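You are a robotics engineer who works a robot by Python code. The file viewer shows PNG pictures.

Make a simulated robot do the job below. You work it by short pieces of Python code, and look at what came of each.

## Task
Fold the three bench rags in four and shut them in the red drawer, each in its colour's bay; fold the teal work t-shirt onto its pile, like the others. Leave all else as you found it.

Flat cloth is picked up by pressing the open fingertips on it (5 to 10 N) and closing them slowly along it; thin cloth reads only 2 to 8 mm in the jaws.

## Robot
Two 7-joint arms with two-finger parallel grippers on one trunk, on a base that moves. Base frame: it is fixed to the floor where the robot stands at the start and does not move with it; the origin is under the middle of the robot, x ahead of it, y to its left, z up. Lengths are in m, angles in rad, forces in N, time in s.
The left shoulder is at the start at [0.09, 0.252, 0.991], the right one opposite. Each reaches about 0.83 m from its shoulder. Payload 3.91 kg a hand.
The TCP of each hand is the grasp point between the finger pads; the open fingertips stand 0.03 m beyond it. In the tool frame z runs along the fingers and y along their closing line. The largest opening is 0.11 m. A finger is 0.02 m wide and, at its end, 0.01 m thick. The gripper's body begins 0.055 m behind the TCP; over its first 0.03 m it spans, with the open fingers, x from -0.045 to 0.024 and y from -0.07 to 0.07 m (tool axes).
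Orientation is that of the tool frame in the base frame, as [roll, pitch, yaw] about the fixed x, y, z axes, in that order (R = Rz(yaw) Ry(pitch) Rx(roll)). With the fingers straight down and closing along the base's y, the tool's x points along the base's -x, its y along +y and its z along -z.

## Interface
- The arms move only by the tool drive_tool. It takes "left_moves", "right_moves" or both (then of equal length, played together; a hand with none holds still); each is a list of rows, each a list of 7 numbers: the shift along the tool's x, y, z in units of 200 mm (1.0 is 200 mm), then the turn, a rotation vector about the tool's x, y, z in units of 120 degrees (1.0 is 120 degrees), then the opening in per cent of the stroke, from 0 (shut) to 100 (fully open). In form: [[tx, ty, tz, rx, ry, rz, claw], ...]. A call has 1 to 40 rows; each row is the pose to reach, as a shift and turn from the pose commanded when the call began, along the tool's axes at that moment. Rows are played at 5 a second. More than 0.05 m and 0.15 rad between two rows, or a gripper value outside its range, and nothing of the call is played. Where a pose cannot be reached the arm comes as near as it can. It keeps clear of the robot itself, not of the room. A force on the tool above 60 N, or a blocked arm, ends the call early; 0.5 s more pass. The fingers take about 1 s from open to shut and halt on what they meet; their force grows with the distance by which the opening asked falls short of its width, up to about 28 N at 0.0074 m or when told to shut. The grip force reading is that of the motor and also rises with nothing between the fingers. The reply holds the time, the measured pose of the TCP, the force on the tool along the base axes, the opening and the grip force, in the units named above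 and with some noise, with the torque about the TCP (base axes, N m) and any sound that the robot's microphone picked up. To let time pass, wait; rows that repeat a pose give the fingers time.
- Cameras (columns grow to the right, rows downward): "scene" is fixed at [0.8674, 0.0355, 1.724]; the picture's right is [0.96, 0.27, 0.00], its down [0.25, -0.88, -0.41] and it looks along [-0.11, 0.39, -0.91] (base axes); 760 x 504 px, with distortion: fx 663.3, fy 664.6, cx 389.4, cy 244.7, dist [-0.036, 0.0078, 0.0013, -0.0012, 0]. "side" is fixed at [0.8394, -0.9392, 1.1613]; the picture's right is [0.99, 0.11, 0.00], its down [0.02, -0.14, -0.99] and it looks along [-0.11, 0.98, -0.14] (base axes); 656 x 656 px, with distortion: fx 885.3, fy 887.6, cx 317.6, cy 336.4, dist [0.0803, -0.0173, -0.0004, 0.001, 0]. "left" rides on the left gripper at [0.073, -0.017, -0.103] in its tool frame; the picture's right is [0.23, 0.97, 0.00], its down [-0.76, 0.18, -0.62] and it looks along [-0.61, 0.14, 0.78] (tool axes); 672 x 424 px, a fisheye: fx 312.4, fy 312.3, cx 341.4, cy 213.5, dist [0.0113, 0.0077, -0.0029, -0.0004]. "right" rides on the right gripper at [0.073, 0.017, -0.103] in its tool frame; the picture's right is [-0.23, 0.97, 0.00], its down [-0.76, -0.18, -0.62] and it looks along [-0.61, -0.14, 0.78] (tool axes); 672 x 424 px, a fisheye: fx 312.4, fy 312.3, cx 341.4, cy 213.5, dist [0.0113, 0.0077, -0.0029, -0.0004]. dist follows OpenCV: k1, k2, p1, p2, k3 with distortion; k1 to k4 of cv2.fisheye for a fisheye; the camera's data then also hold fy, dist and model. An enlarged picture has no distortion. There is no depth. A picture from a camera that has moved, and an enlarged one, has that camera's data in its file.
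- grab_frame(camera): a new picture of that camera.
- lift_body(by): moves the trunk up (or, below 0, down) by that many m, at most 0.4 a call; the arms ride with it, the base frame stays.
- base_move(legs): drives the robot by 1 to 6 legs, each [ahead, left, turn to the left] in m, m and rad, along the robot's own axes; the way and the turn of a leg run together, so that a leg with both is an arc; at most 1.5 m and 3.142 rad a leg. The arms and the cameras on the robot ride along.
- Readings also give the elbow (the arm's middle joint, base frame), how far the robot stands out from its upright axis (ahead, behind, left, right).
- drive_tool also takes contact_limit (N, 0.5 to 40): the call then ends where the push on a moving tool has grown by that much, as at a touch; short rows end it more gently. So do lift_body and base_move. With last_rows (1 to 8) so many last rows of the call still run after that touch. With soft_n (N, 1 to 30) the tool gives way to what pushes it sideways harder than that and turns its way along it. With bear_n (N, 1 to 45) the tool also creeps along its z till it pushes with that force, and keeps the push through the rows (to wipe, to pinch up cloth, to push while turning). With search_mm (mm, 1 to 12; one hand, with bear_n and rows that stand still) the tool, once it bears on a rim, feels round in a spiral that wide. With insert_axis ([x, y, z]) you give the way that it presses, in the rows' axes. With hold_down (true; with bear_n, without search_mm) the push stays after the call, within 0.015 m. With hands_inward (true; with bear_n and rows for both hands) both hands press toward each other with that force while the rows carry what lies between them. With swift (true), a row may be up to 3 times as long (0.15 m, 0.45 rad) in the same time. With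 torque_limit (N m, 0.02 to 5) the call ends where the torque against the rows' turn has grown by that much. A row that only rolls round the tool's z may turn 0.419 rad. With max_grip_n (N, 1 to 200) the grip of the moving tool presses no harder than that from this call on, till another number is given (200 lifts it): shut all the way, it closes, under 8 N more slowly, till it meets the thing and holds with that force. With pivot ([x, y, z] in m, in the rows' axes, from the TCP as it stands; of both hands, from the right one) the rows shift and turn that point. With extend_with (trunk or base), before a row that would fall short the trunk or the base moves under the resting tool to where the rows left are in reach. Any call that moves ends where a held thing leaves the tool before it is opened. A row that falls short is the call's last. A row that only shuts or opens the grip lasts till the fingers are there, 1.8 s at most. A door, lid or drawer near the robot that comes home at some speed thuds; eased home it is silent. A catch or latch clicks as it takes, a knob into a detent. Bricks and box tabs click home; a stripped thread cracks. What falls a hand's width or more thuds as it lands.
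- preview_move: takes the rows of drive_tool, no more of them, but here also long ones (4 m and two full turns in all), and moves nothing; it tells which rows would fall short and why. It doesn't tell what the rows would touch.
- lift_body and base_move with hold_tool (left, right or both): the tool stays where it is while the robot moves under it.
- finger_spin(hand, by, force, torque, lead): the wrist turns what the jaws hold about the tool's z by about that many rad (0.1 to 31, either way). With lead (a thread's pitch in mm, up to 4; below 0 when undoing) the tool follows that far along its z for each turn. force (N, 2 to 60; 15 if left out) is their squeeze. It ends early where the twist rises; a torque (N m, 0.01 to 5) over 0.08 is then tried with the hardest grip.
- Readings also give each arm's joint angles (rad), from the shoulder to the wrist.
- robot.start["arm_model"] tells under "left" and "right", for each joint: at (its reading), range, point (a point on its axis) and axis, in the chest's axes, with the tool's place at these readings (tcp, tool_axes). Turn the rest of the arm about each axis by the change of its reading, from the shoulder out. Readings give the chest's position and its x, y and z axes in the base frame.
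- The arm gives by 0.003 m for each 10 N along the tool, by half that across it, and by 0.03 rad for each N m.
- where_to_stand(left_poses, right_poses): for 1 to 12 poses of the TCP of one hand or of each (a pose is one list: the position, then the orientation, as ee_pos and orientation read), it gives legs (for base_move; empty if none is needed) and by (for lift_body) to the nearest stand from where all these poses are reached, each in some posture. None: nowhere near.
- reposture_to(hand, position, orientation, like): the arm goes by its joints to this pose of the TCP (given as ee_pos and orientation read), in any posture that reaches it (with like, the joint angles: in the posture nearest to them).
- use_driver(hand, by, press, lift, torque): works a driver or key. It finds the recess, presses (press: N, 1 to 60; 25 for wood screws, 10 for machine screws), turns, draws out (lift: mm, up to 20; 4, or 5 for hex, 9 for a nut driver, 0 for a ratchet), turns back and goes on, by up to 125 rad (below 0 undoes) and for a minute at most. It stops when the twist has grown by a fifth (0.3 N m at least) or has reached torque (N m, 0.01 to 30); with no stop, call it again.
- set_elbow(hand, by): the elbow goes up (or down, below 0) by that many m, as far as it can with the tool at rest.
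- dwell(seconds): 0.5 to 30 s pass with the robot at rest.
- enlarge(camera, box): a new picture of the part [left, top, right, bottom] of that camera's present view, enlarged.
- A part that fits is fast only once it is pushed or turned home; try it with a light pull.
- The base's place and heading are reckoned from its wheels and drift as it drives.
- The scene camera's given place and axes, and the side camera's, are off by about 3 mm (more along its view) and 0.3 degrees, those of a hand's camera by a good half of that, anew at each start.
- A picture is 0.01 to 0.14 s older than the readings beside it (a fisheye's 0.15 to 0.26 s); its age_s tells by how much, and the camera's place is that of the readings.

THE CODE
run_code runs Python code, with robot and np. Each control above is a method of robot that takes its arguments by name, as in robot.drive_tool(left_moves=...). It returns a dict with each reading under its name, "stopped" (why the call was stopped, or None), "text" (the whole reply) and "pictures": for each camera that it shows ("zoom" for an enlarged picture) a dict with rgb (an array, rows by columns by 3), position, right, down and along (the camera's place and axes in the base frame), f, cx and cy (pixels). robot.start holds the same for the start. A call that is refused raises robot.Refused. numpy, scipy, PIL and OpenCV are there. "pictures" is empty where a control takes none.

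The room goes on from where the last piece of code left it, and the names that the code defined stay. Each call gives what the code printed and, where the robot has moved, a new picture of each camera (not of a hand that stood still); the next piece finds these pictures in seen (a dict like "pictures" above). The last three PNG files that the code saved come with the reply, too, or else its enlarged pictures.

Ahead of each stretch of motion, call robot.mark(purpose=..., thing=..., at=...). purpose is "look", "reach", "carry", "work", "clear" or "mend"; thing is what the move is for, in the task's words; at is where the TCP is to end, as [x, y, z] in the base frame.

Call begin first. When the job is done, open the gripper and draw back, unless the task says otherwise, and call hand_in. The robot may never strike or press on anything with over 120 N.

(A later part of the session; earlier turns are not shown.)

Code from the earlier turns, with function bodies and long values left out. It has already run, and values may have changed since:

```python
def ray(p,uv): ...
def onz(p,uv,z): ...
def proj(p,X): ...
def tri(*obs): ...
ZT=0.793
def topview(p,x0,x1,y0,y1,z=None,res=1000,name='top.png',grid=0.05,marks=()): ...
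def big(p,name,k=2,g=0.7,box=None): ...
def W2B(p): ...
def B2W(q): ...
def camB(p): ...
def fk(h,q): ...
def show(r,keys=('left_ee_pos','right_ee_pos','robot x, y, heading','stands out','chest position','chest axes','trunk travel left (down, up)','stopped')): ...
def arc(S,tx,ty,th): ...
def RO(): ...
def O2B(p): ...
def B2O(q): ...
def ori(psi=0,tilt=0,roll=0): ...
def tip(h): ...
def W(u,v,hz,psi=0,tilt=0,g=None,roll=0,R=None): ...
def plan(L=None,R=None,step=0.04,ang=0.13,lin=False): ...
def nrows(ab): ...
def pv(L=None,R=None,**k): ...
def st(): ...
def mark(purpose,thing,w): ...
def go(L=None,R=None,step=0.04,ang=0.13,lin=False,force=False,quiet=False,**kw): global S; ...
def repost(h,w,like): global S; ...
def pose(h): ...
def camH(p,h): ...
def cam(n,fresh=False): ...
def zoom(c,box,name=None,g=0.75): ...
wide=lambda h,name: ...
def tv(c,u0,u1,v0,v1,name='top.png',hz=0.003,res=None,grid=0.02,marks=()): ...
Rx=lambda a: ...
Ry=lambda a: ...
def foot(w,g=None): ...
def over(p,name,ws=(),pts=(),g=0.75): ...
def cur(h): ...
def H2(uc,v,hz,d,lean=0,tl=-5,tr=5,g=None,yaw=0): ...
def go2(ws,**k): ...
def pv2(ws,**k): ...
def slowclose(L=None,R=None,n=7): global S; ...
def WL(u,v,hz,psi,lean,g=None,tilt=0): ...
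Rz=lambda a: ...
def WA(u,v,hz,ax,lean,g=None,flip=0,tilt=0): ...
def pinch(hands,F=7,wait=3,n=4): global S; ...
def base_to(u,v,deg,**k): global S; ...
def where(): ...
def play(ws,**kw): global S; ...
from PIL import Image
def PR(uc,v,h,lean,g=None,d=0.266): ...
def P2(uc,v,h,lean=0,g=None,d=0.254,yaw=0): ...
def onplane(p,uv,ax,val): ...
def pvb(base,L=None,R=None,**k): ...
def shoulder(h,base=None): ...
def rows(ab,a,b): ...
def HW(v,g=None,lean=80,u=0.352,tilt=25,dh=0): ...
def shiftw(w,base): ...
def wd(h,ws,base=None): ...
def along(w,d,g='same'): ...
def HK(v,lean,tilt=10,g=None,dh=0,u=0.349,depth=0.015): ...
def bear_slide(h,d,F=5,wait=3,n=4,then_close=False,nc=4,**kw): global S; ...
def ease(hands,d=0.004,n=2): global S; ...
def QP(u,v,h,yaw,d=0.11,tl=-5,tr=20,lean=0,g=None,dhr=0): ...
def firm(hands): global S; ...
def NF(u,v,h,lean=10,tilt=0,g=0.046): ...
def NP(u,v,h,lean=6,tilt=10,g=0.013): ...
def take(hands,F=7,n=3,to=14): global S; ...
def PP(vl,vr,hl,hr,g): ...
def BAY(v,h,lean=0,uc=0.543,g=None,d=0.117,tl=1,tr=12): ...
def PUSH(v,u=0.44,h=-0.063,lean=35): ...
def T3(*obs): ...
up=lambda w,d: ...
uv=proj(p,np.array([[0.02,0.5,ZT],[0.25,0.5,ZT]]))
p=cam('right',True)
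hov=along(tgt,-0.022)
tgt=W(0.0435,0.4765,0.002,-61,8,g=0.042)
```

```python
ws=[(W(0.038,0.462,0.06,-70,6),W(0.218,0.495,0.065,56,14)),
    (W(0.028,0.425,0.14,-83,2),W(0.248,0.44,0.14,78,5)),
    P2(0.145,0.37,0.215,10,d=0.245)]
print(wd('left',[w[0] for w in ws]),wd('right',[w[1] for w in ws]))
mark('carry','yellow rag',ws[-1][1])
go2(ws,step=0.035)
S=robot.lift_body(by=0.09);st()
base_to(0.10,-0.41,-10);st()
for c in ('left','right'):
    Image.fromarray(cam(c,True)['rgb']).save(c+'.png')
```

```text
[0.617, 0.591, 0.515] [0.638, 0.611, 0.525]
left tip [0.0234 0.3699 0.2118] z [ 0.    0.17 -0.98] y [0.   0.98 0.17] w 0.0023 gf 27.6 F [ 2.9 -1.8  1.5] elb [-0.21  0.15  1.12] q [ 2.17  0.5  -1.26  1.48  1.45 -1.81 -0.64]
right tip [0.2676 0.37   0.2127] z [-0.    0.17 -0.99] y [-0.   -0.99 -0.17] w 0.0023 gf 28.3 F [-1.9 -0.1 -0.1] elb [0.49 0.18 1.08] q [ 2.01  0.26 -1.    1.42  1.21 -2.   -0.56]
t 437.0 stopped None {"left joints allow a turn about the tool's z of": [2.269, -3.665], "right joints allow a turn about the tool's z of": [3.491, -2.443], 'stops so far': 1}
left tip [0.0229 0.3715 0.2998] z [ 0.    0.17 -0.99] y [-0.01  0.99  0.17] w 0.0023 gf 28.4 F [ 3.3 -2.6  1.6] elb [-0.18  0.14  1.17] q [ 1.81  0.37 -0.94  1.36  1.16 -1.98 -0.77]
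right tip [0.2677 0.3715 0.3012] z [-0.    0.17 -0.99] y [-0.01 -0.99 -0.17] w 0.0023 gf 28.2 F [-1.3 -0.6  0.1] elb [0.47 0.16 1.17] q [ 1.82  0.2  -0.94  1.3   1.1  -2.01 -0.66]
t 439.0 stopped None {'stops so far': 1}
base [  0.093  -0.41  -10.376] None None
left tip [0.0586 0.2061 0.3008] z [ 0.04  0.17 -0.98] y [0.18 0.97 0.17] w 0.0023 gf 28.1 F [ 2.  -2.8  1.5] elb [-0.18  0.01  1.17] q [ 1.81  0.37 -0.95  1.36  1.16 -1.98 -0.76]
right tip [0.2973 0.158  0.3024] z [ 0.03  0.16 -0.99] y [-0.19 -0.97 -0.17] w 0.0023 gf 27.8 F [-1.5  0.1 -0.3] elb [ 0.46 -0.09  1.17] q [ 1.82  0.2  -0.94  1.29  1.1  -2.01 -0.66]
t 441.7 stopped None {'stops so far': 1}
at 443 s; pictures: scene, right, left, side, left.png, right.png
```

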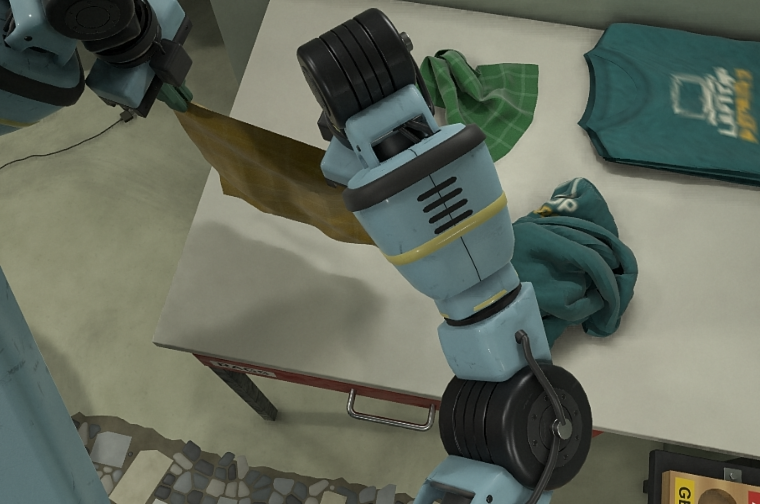

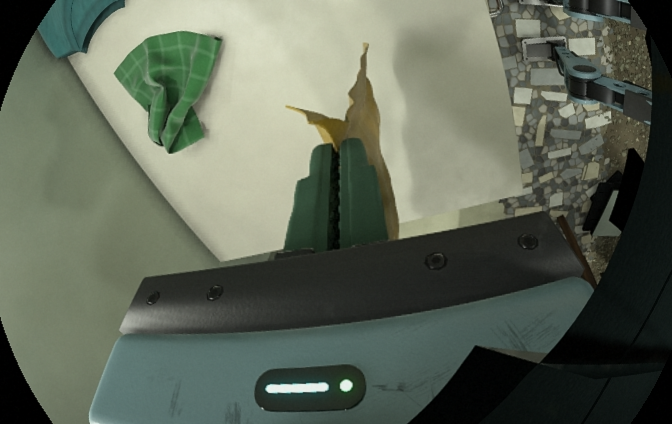

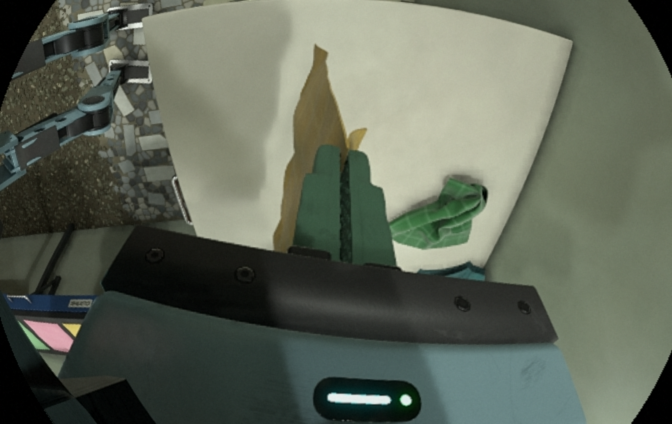

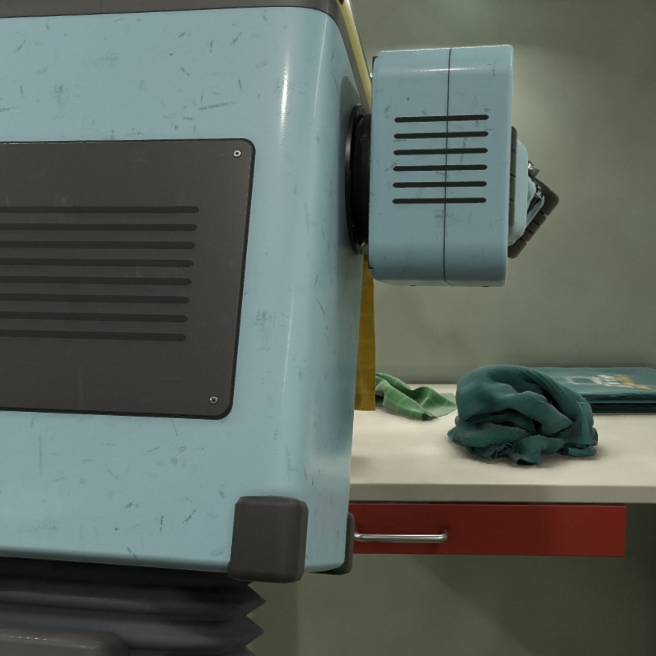

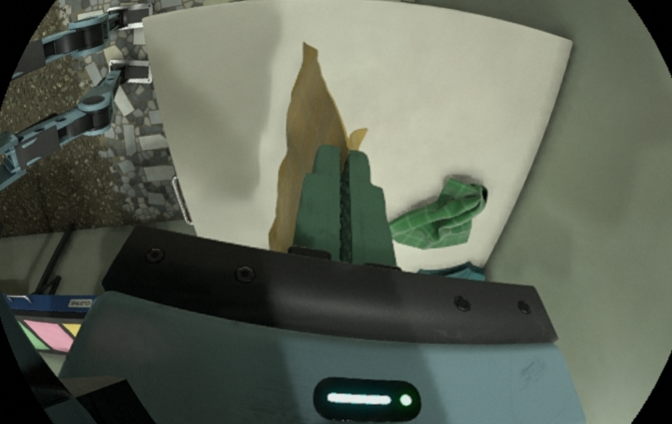

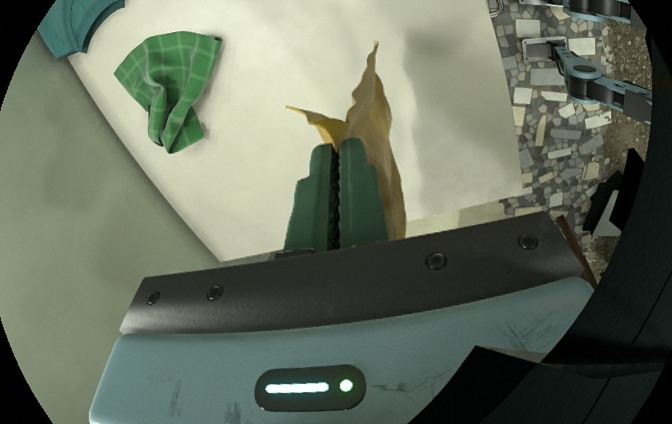

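```python
d=.254
ws=[P2(.172,.08,.295,15,d=.25,yaw=-5),P2(.165,-.01,.275,16,d=d),P2(.165,-.045,.225,12,d=d),
    P2(.160,-.015,.19,12,d=d),P2(.156,.05,.135,12,d=d),P2(.154,.13,.075,12,d=d),P2(.154,.20,.035,14,d=d),P2(.154,.245,.014,18,d=d)]
print(wd('left',[w[0] for w in ws]),wd('right',[w[1] for w in ws]))
mark('work','yellow rag',ws[-1][1])
go2(ws,step=0.035)
q=tv('scene',-0.04,0.40,-0.08,0.36,'a.png')
for c in ('left','right'):
    Image.fromarray(cam(c,True)['rgb']).save(c+'.png')
```

```text
[0.412, 0.319, 0.293, 0.311, 0.367, 0.448, 0.515, 0.55] [0.439, 0.354, 0.326, 0.353, 0.42, 0.508, 0.578, 0.614]
left tip [0.028  0.2446 0.0148] z [ 0.    0.3  -0.95] y [0.01 0.95 0.3 ] w 0.0026 gf 28.5 F [ 3.6 -2.1  1.3] elb [-0.22 -0.    1.1 ] q [ 1.65  0.5  -1.61  1.29  1.09 -1.17 -0.48]
right tip [0.2794 0.2438 0.0153] z [-0.01  0.31 -0.95] y [ 0.   -0.95 -0.31] w 0.0023 gf 28.1 F [-3.  -0.3  0.2] elb [ 0.41 -0.1   1.09] q [ 1.61  0.09 -1.49  0.81  1.12 -1.13 -0.96]
t 447.6 stopped None {"left joints allow a turn about the tool's z of": [2.618, -4.363], "right joints allow a turn about the tool's z of": [4.189, -2.094], 'stops so far': 1}
at 448 s; pictures: scene, right, left, side, a.png, left.png, right.png
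```

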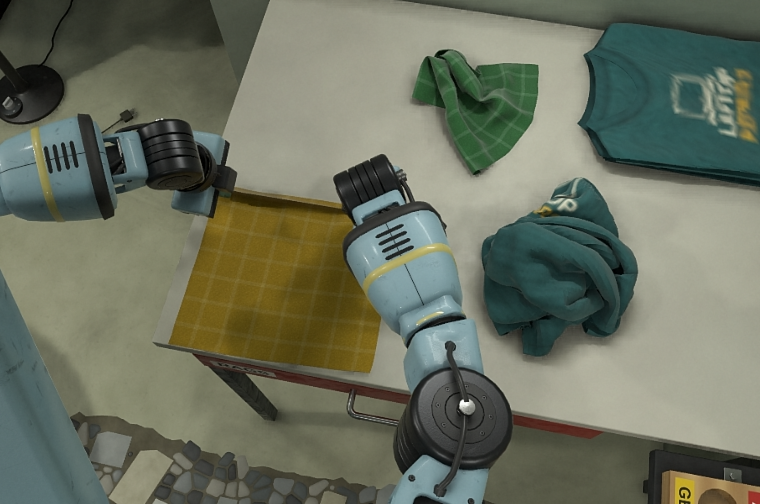

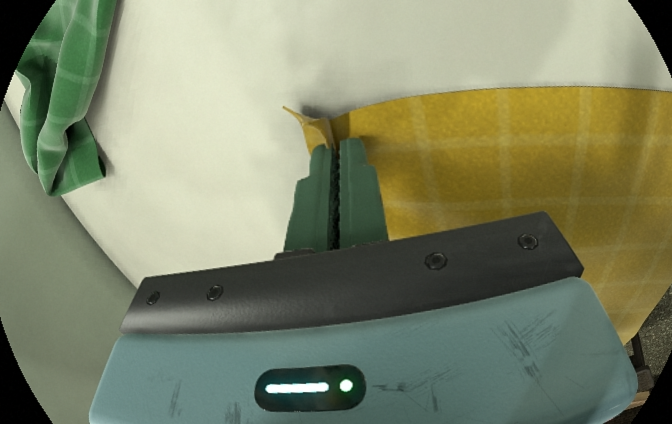

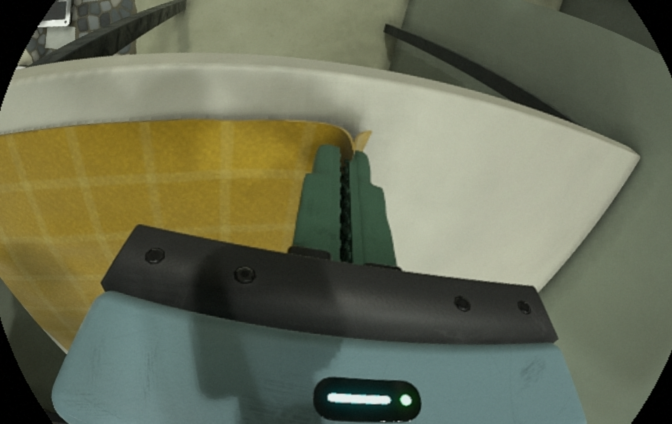

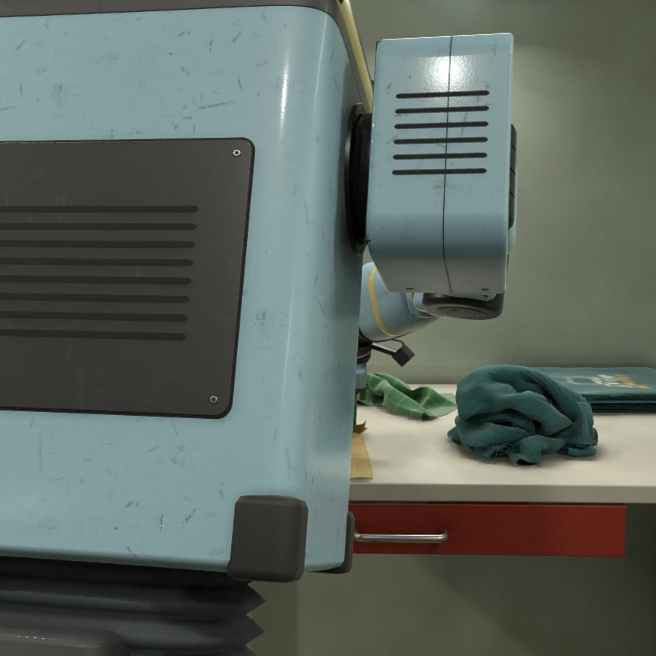

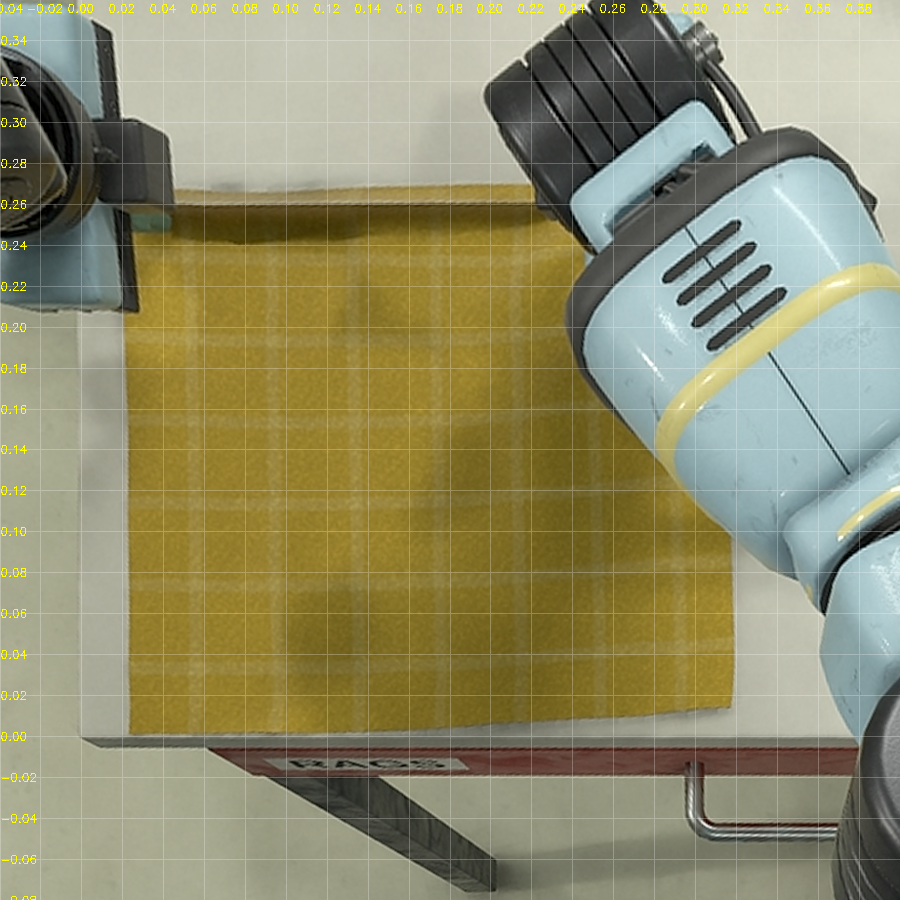

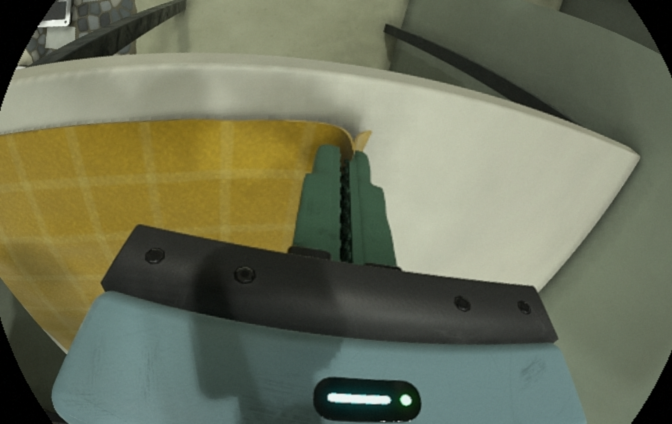

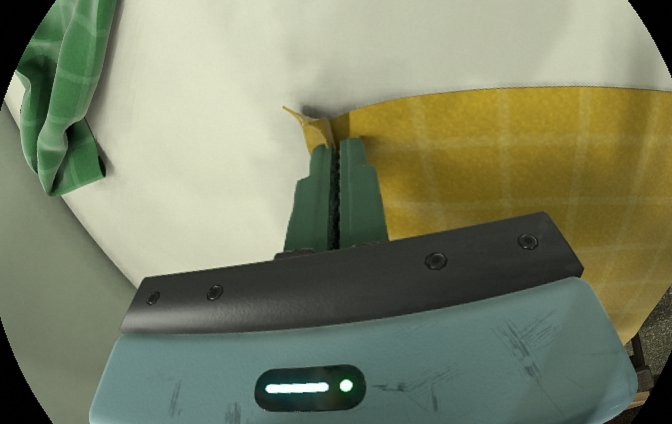

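```python
ws=[P2(.154,.248,.014,18,g=.02,d=d),P2(.154,.253,.015,18,g=.030,d=d),P2(.154,.262,.034,16,g=.036,d=d),P2(.157,.23,.06,10,g=.044,d=.258),P2(.160,.17,.052,2,g=.044,d=.262),P2(.161,.15,.03,0,g=.044,d=.264)]
mark('reach','yellow rag',ws[-1][1])
go2(ws,step=0.03)
q=tv('scene',-0.04,0.40,-0.06,0.38,'a.png')
q=tv('left',-0.04,0.32,-0.03,0.33,'b.png')
q=tv('right',0.0,0.36,-0.03,0.33,'c.png')
```

```text
left tip [0.0279 0.1497 0.0295] z [-0.    0.01 -1.  ] y [-0.01  1.    0.01] w 0.0441 gf 0.0 F [ 0.3 -2.3  1.5] elb [-0.24 -0.01  1.11] q [ 1.66  0.57 -1.58  1.48  1.34 -1.39 -0.45]
right tip [0.2948 0.1504 0.0291] z [ 0.01  0.01 -1.  ] y [-0.   -1.   -0.01] w 0.0441 gf 0.1 F [-0.2 -0.3 -0.2] elb [ 0.46 -0.11  1.09] q [ 1.63  0.24 -1.48  1.1   1.29 -1.45 -0.88]
t 449.7 stopped None {"left joints allow a turn about the tool's z of": [2.443, -3.491], "right joints allow a turn about the tool's z of": [4.014, -2.094], 'stops so far': 1}
at 450 s; pictures: scene, right, left, side, a.png, b.png, c.png
```

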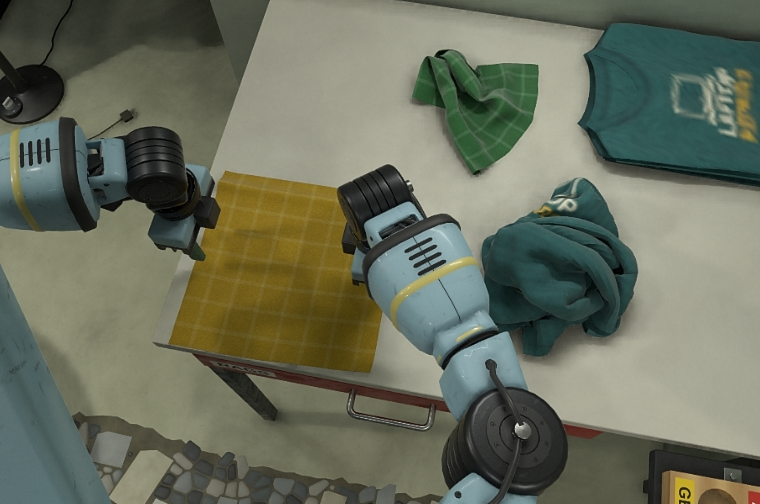

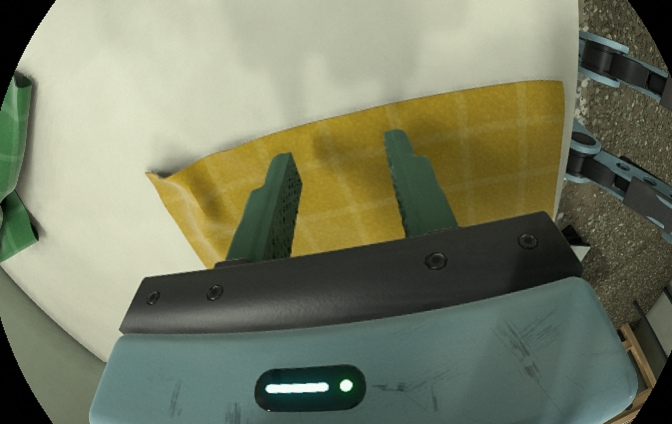

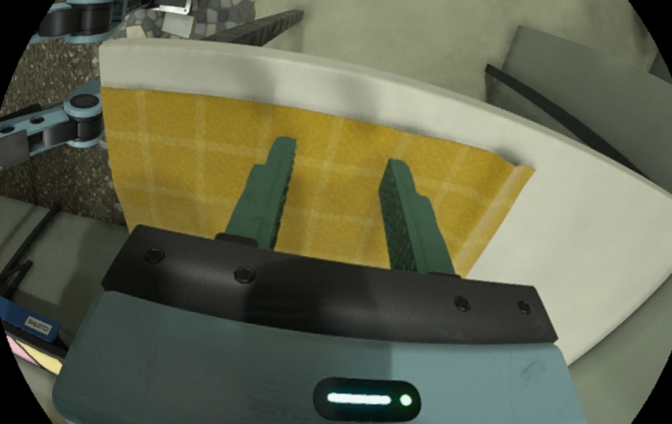

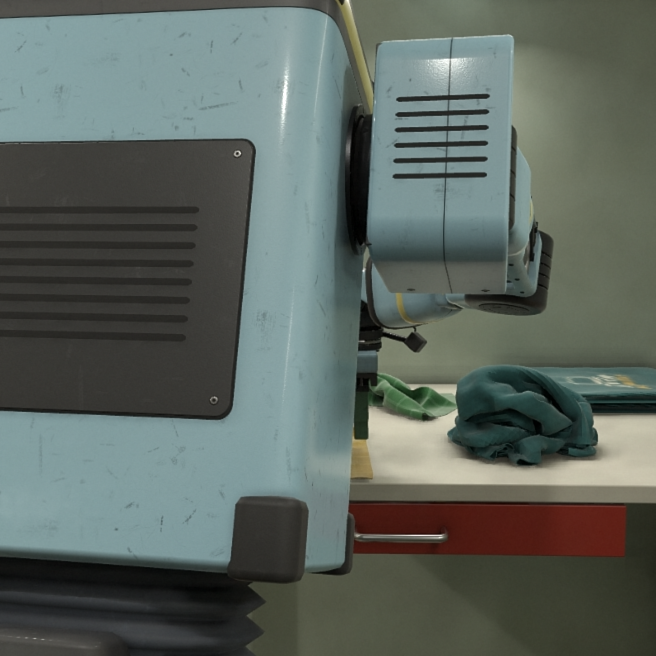

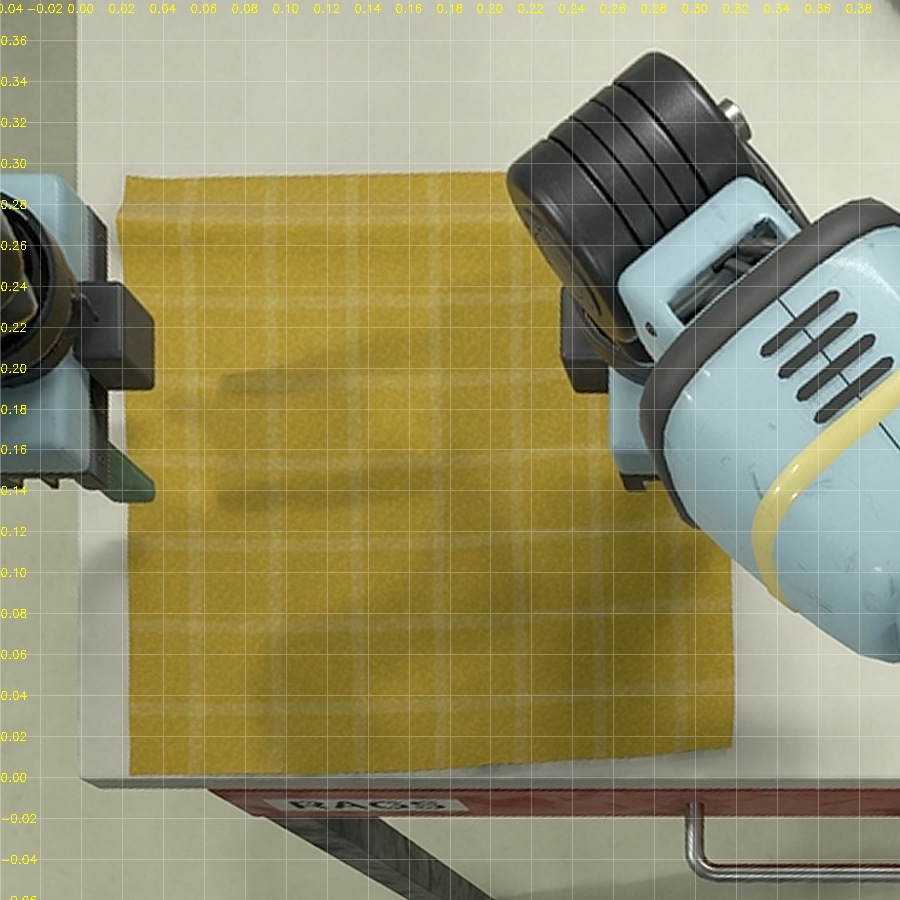

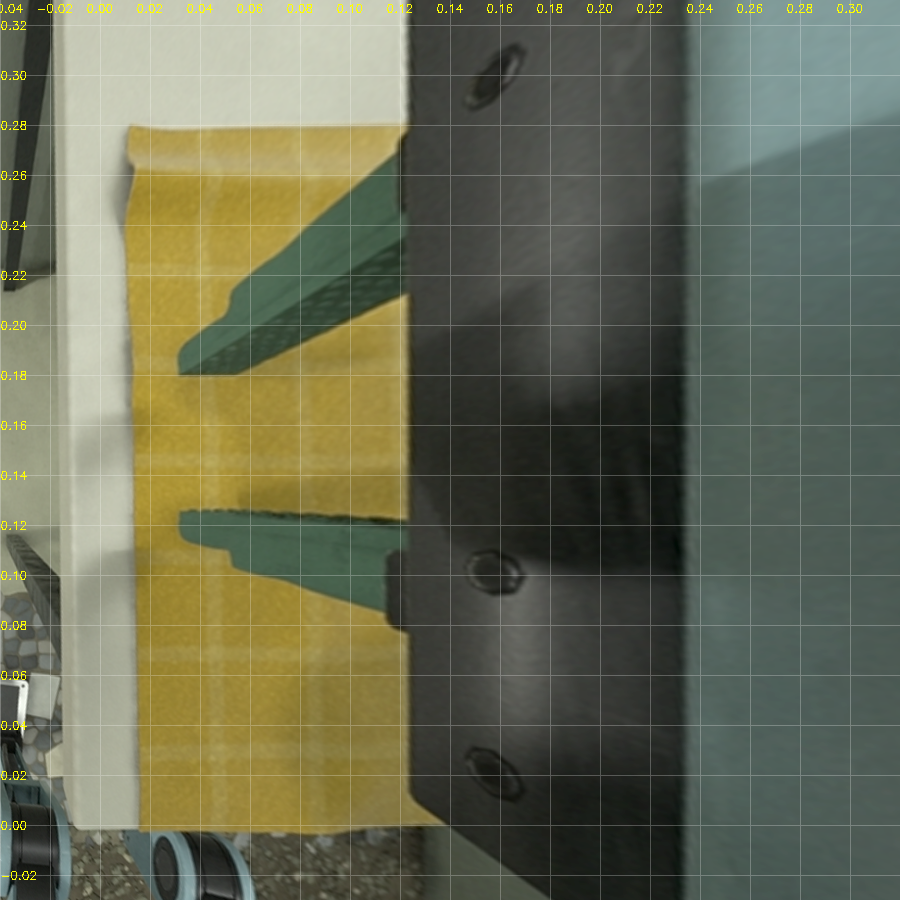

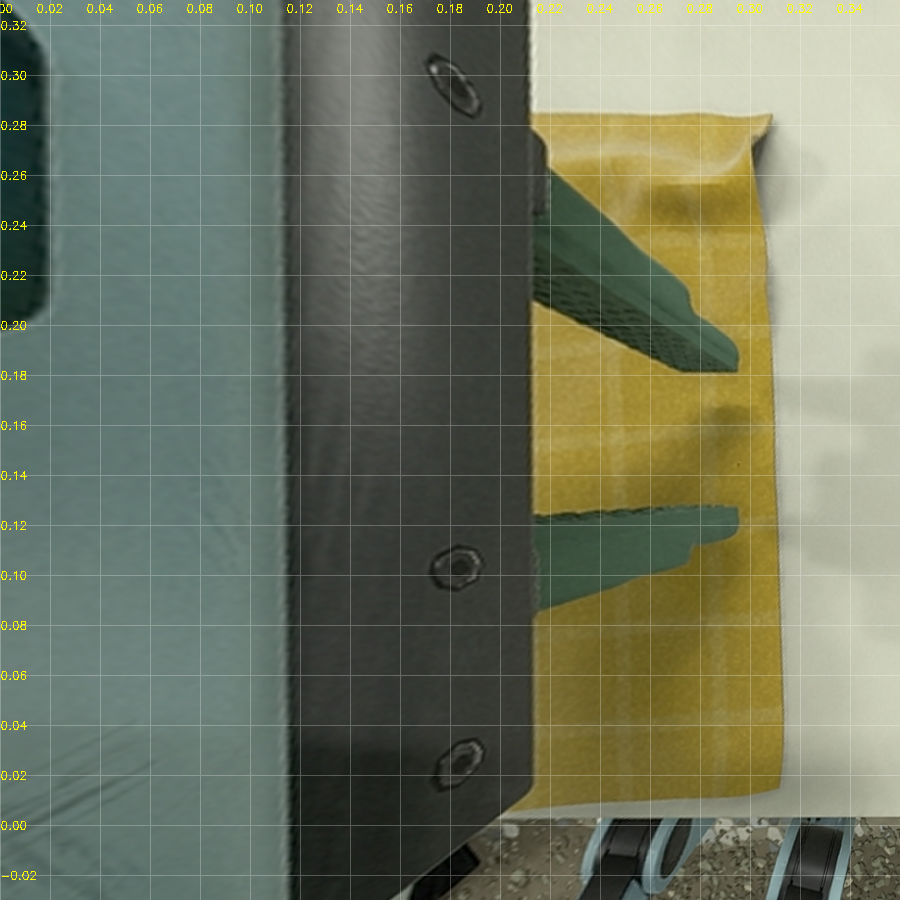

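```python
L=W(0.028,0.1418,0.002,-89,0,g=.044);R=W(0.2955,0.1552,0.003,93.5,0,g=.044)
mark('reach','yellow rag',R)
go(L=[along(L,-0.012),L],R=[along(R,-0.012),R],quiet=True)
take(['left','right'])
print(firm(['left','right']))
for c in ('left','right'):
    Image.fromarray(cam(c,True)['rgb']).save(c+'.png')
```

```text
pressed [('left', 0.0009, 7.6, 0.0148), ('right', 0.0032, 5.6, 0.0148)] 452.2
left tip [0.0284 0.1418 0.0014] z [-0. -0. -1.] y [-0.01  1.   -0.  ] w 0.0023 gf 28.0 F [ 0.3 -2.1  1.7] elb [-0.24 -0.01  1.09] q [ 1.61  0.56 -1.59  1.46  1.31 -1.36 -0.44]
right tip [0.295  0.1545 0.0034] z [-0. -0. -1.] y [ 0.06 -1.    0.  ] w 0.0026 gf 27.9 F [-0.2 -0.1  2. ] elb [ 0.45 -0.11  1.08] q [ 1.6   0.2  -1.48  1.01  1.28 -1.41 -1.  ]
t 453.1 stopped None {"left joints allow a turn about the tool's z of": [2.443, -3.491], "right joints allow a turn about the tool's z of": [4.538, -1.92], 'stops so far': 1}
True
at 453 s; pictures: scene, right, left, side, left.png, right.png
```

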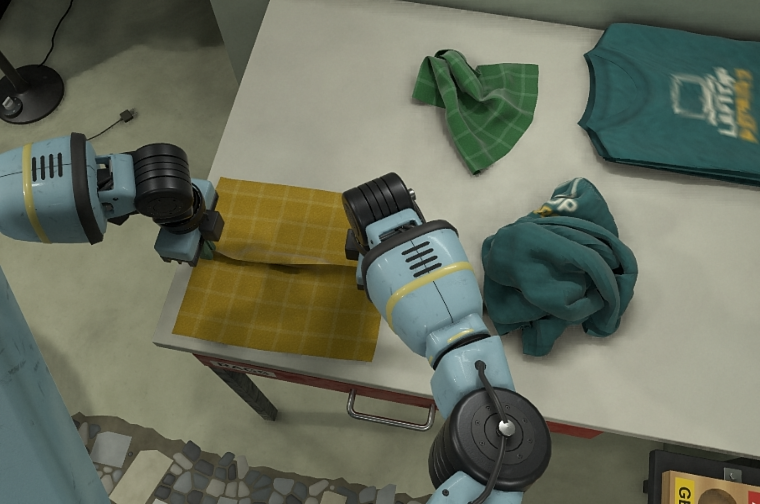

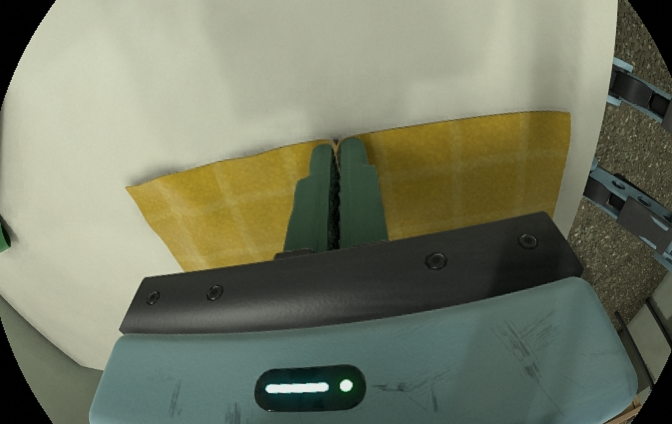

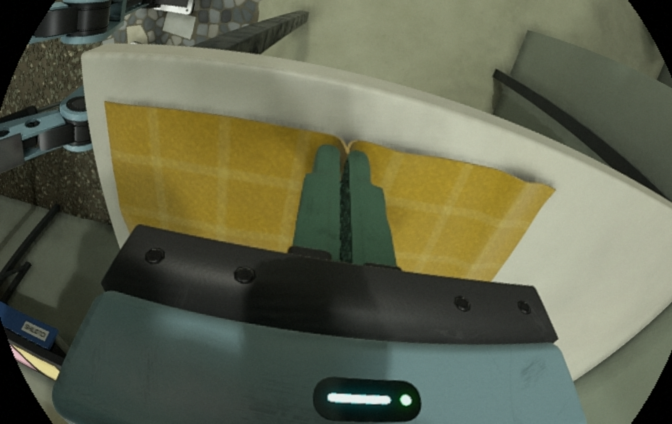

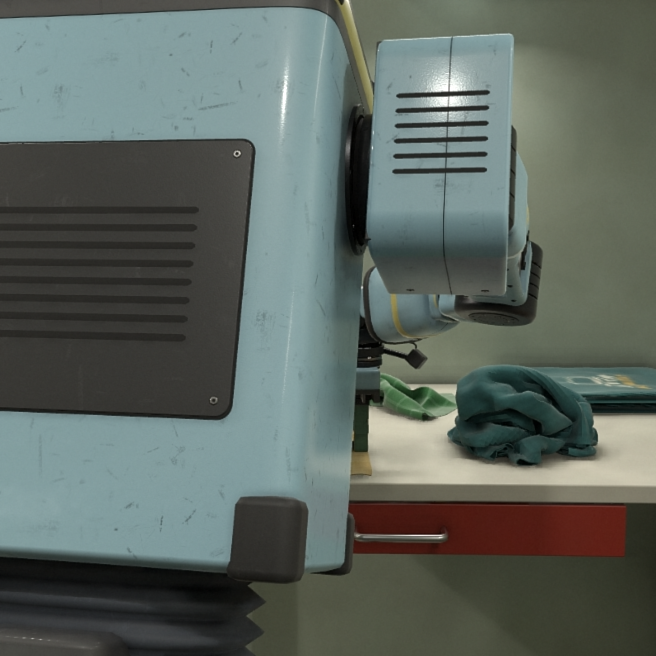

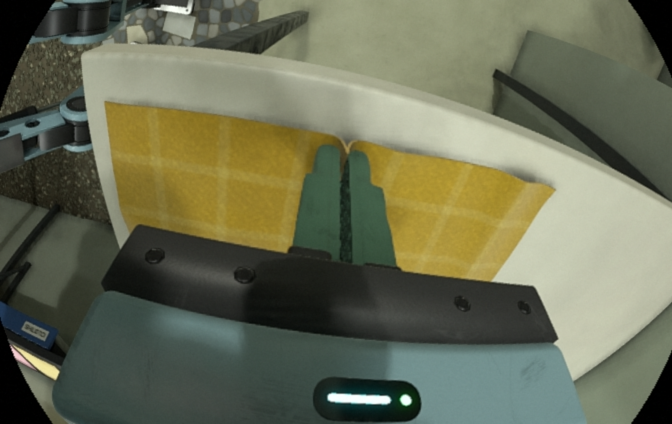

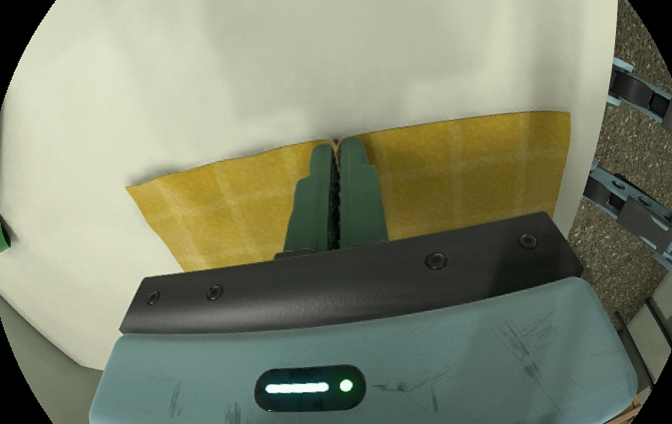

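```python
d=.265
ws=[P2(.160,.143,.06,0,d=d,yaw=2),P2(.157,.115,.135,0,d=d,yaw=1),P2(.153,.04,.165,-2,d=d),P2(.15,-.02,.15,-5,d=d),P2(.15,-.02,.10,-8,d=d),P2(.15,.045,.06,-14,d=d),P2(.15,.11,.028,-18,d=d),P2(.15,.158,.013,-18,d=d)]
print(wd('left',[w[0] for w in ws]),wd('right',[w[1] for w in ws]))
mark('work','yellow rag',ws[-1][1])
go2(ws,step=0.03)
q=tv('scene',-0.04,0.36,-0.1,0.3,'a.png')
q=tv('left',-0.04,0.2,-0.03,0.21,'b.png')
q=tv('right',0.12,0.36,-0.03,0.21,'c.png')
```

```text
[0.5, 0.463, 0.4, 0.356, 0.373, 0.462, 0.544, 0.593] [0.571, 0.531, 0.461, 0.415, 0.432, 0.526, 0.611, 0.661]
PREVIEW right hand would fall short: row 18 (row 18: the arm is stretched; short by 0.017 m and 0.0 rad; the last pose is in reach with the trunk moved by -0.05 m; with extend_with the robot looks for a place from which the rows are in reach)
Traceback (most recent call last):
  File "code173", line 5, in <module>
    go2(ws,step=0.03)
    ~~~^^^^^^^^^^^^^^
  File "code34", line 6, in go2
    def go2(ws,**k): return go([w[0] for w in ws],[w[1] for w in ws],**k)
                            ~~^^^^^^^^^^^^^^^^^^^^^^^^^^^^^^^^^^^^^^^^^^^
  File "code15", line 9, in go
    if not force: raise RuntimeError('not in reach')
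                  ^^^^^^^^^^^^^^^^^^^^^^^^^^^^^^^^^^
RuntimeError: not in reach
at 453 s; pictures: scene, side
```

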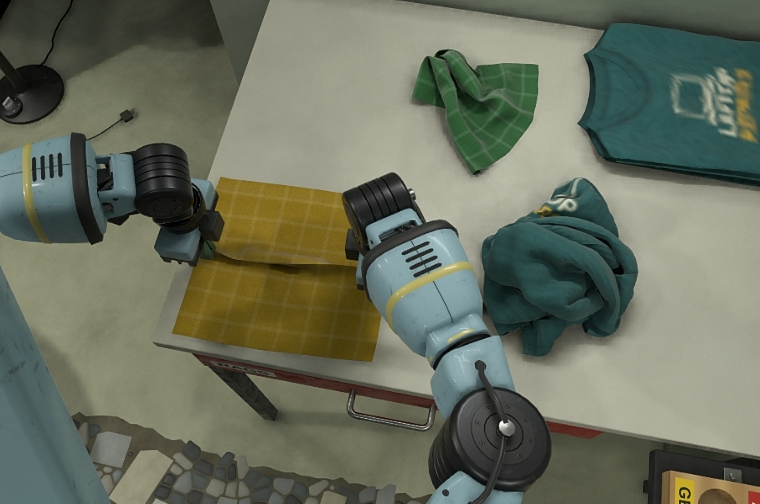

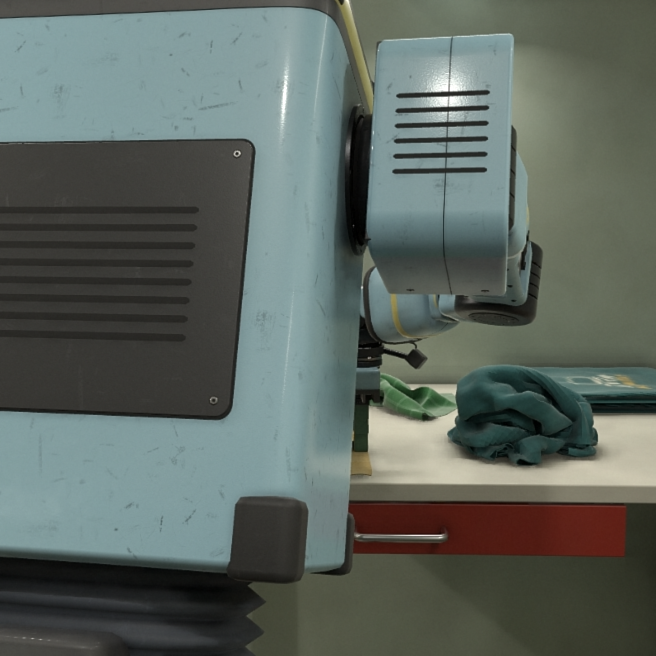

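```python
ws=[P2(.160,.143,.06,0,d=d,yaw=2),P2(.157,.115,.135,0,d=d,yaw=1),P2(.153,.04,.165,-2,d=d),P2(.15,-.02,.15,-5,d=d),P2(.15,-.02,.10,-8,d=d),P2(.15,.045,.06,-12,d=d),P2(.15,.11,.028,-13,d=d),P2(.15,.150,.013,-13,d=d)]
print(wd('left',[w[0] for w in ws]),wd('right',[w[1] for w in ws]))
mark('work','yellow rag',ws[-1][1])
go2(ws,step=0.03)
q=tv('scene',-0.04,0.36,-0.1,0.3,'a.png')
q=tv('left',-0.04,0.2,-0.03,0.21,'b.png')
q=tv('right',0.12,0.36,-0.03,0.21,'c.png')
```

```text
[0.5, 0.463, 0.4, 0.356, 0.373, 0.455, 0.526, 0.567] [0.571, 0.531, 0.461, 0.415, 0.432, 0.518, 0.592, 0.635]
left tip [0.0174 0.1496 0.0125] z [ 0.   -0.22 -0.98] y [-0.    0.98 -0.22] w 0.0023 gf 28.2 F [ 0.1 -2.1  1.1] elb [-0.22 -0.    1.1 ] q [ 1.63  0.48 -1.55  1.2   1.54 -1.5  -0.68]
right tip [0.2829 0.1506 0.0123] z [-0.   -0.23 -0.97] y [-0.   -0.97  0.23] w 0.0026 gf 27.8 F [ 0.2 -0.8  0. ] elb [ 0.37 -0.09  1.09] q [ 1.63 -0.04 -1.44  0.53  1.38 -1.59 -1.18]
t 457.9 stopped None {"left joints allow a turn about the tool's z of": [2.269, -3.665], "right joints allow a turn about the tool's z of": [4.189, -1.745], 'stops so far': 1}
at 458 s; pictures: scene, right, left, side, a.png, b.png, c.png
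```

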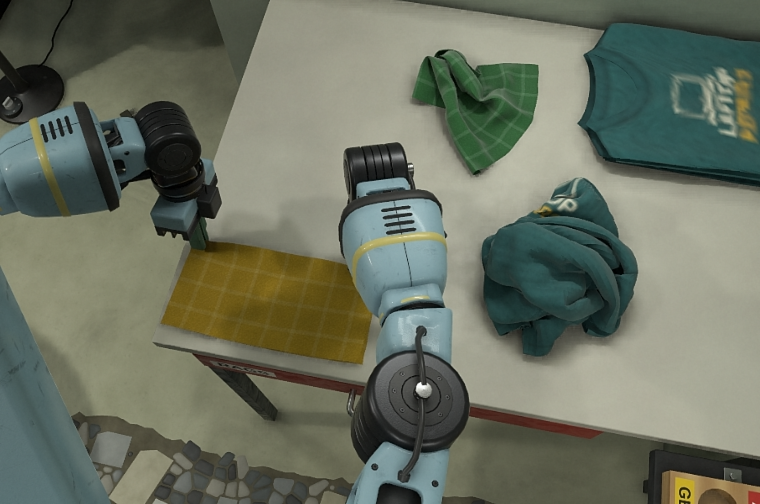

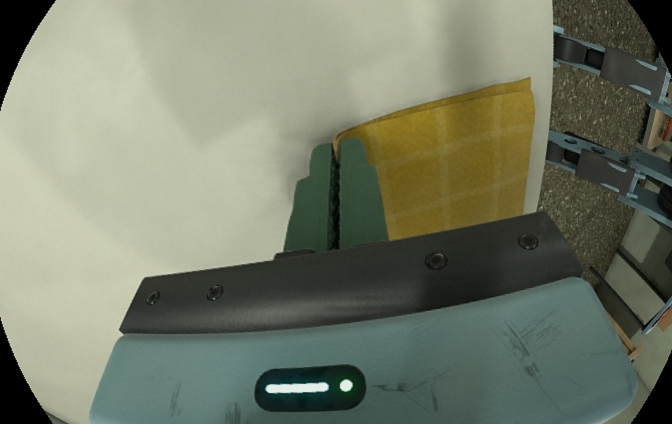

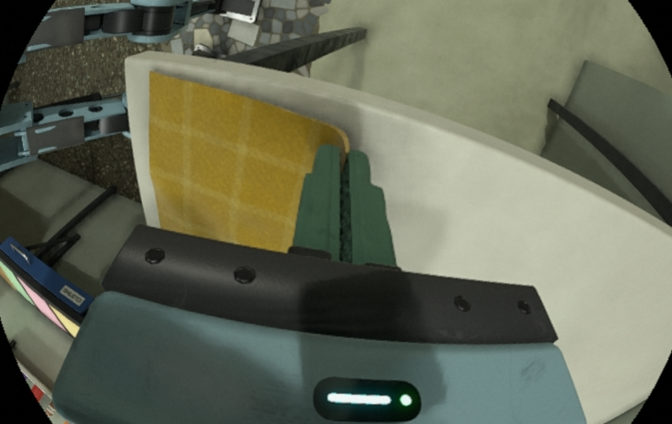

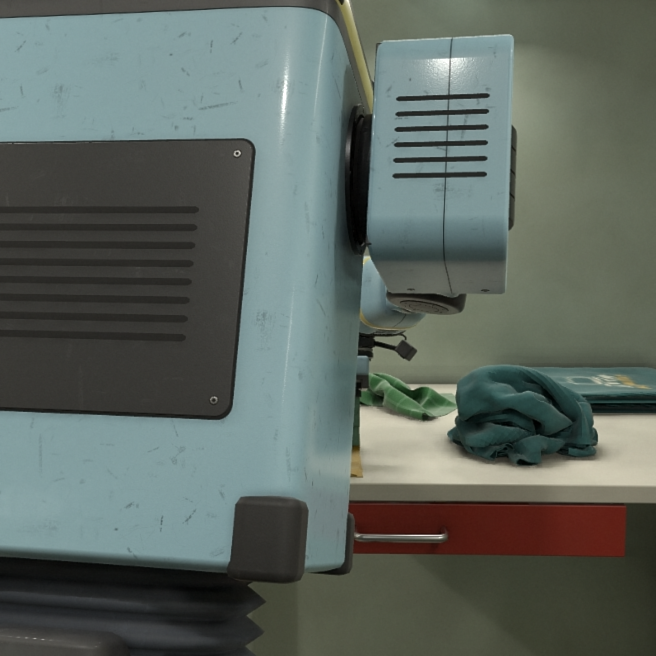

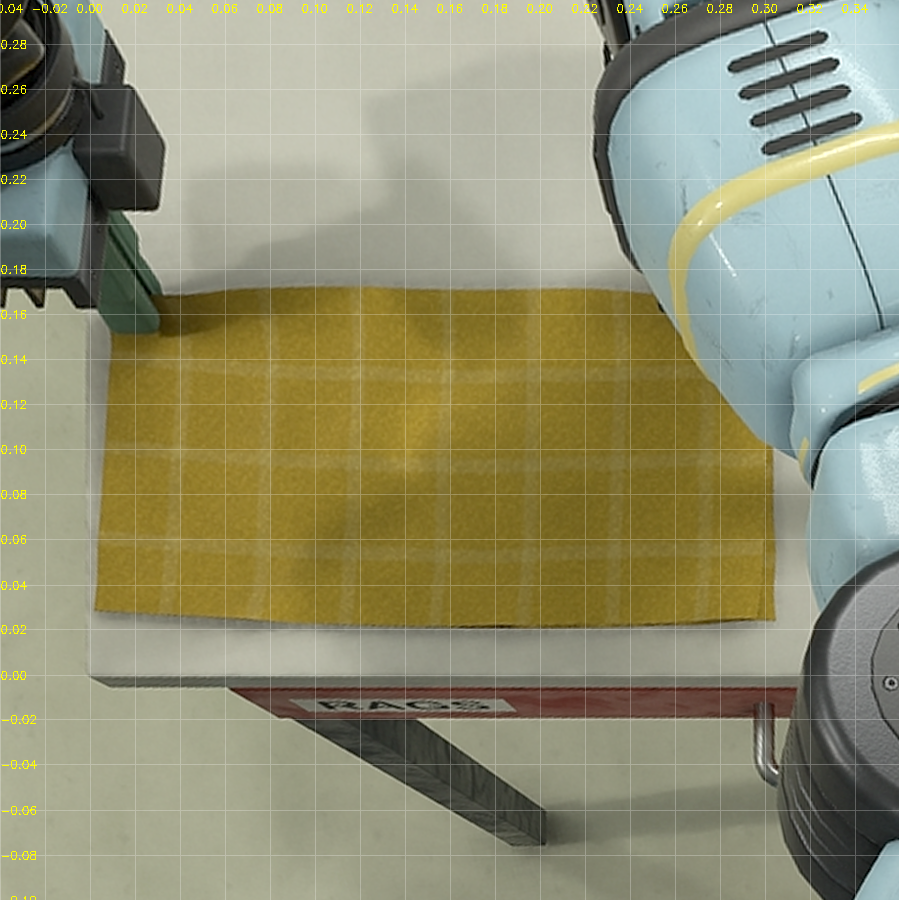

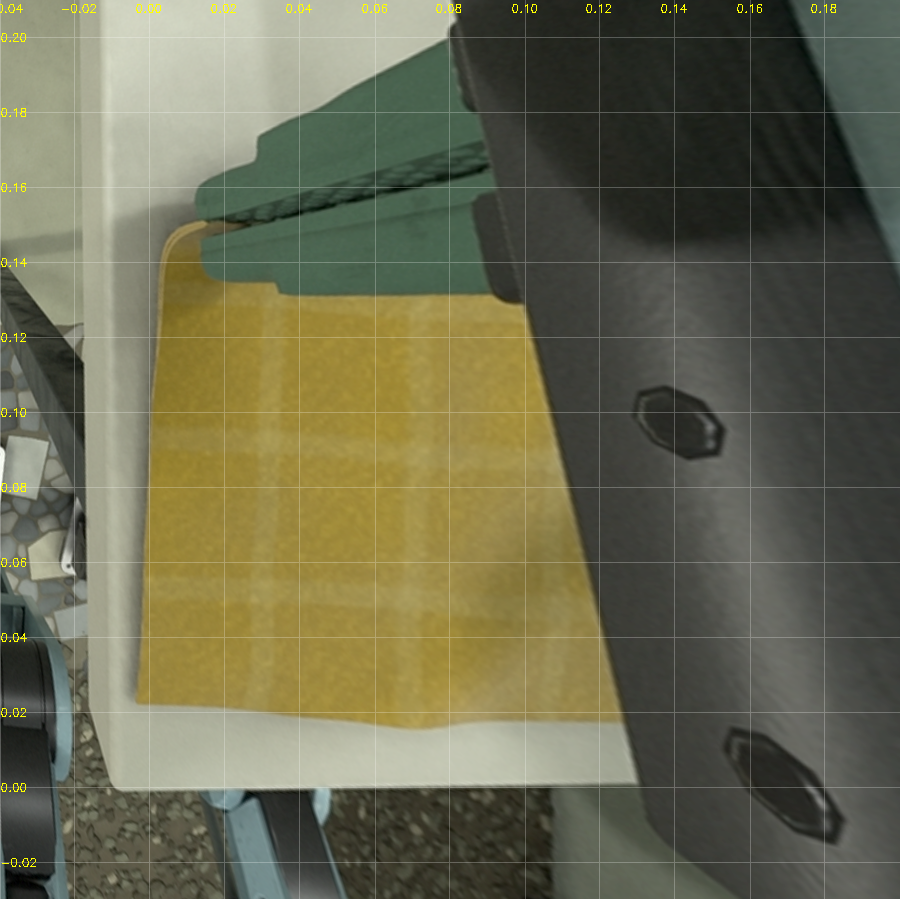

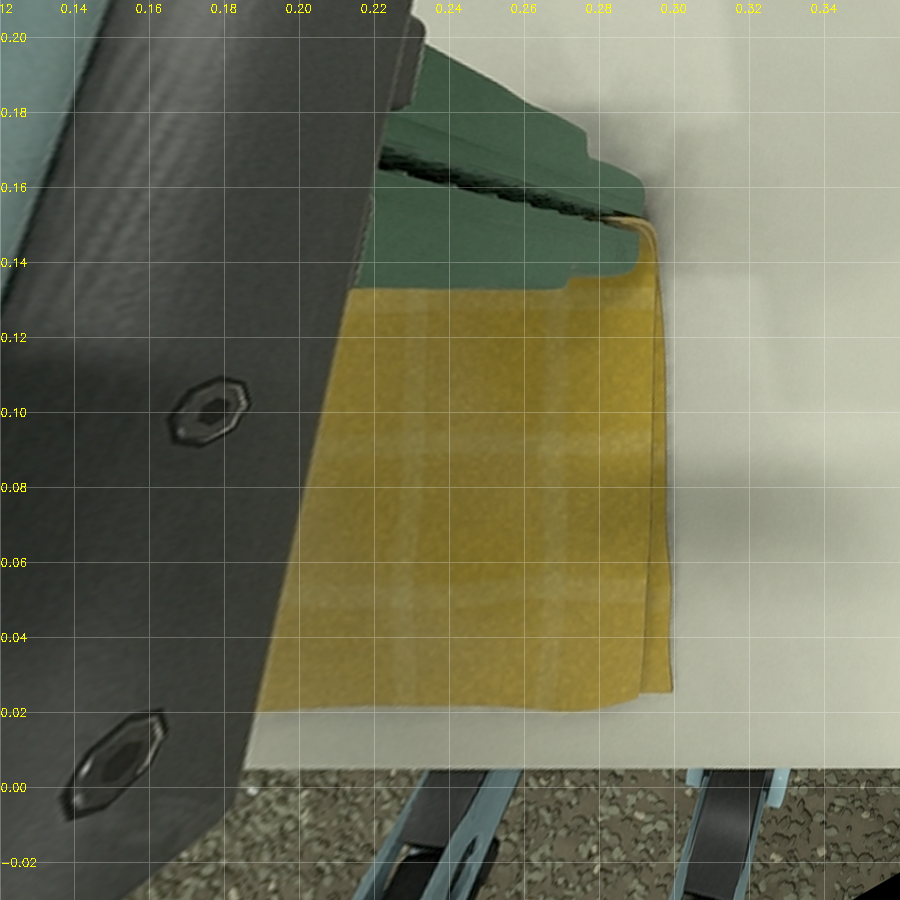

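```python
def camat(c,w):
    p=dict(cam(c,True));p0,R0=pose(c)
    T=w[1]@R0.T
    for k in ('right','down','along'): p[k]=T@np.array(p[k])
    p['position']=w[0]+T@(np.array(p['position'])-p0)
    return p
print([k for k in cam('left').keys()])
pl=camat('left',W(0.0284,0.1418,0.0014,-89));pr=camat('right',W(0.295,0.1545,0.0034,93.5))
print(onz(pl,[[106,101],[555,188]],ZT+0.002) if True else 0)
print(onz(pr,[[570,113],[127,187]],ZT+0.003))
z=zoom('right',[440,50,580,230],'a')
z=zoom('left',[110,50,290,240],'b')
p=cam('scene',True);uv=proj(p,np.array([[0.0,0.03,ZT],[0.32,0.0,ZT]]));print(uv)
z=zoom('scene',[240,310,380,390],'c')
```

```text
['position', 'right', 'down', 'along', 'f', 'cx', 'cy', 'fy', 'dist', 'model', 'age_s', 'rgb']
[[0.0156 0.0146 0.795 ]
 [0.0078 0.2682 0.795 ]]
[[0.3103 0.0314 0.796 ]
 [0.3056 0.2835 0.796 ]]
[[159.6964 322.4995]
 [369.4773 383.7848]]
at 458 s; pictures: a.png, b.png, c.png
```

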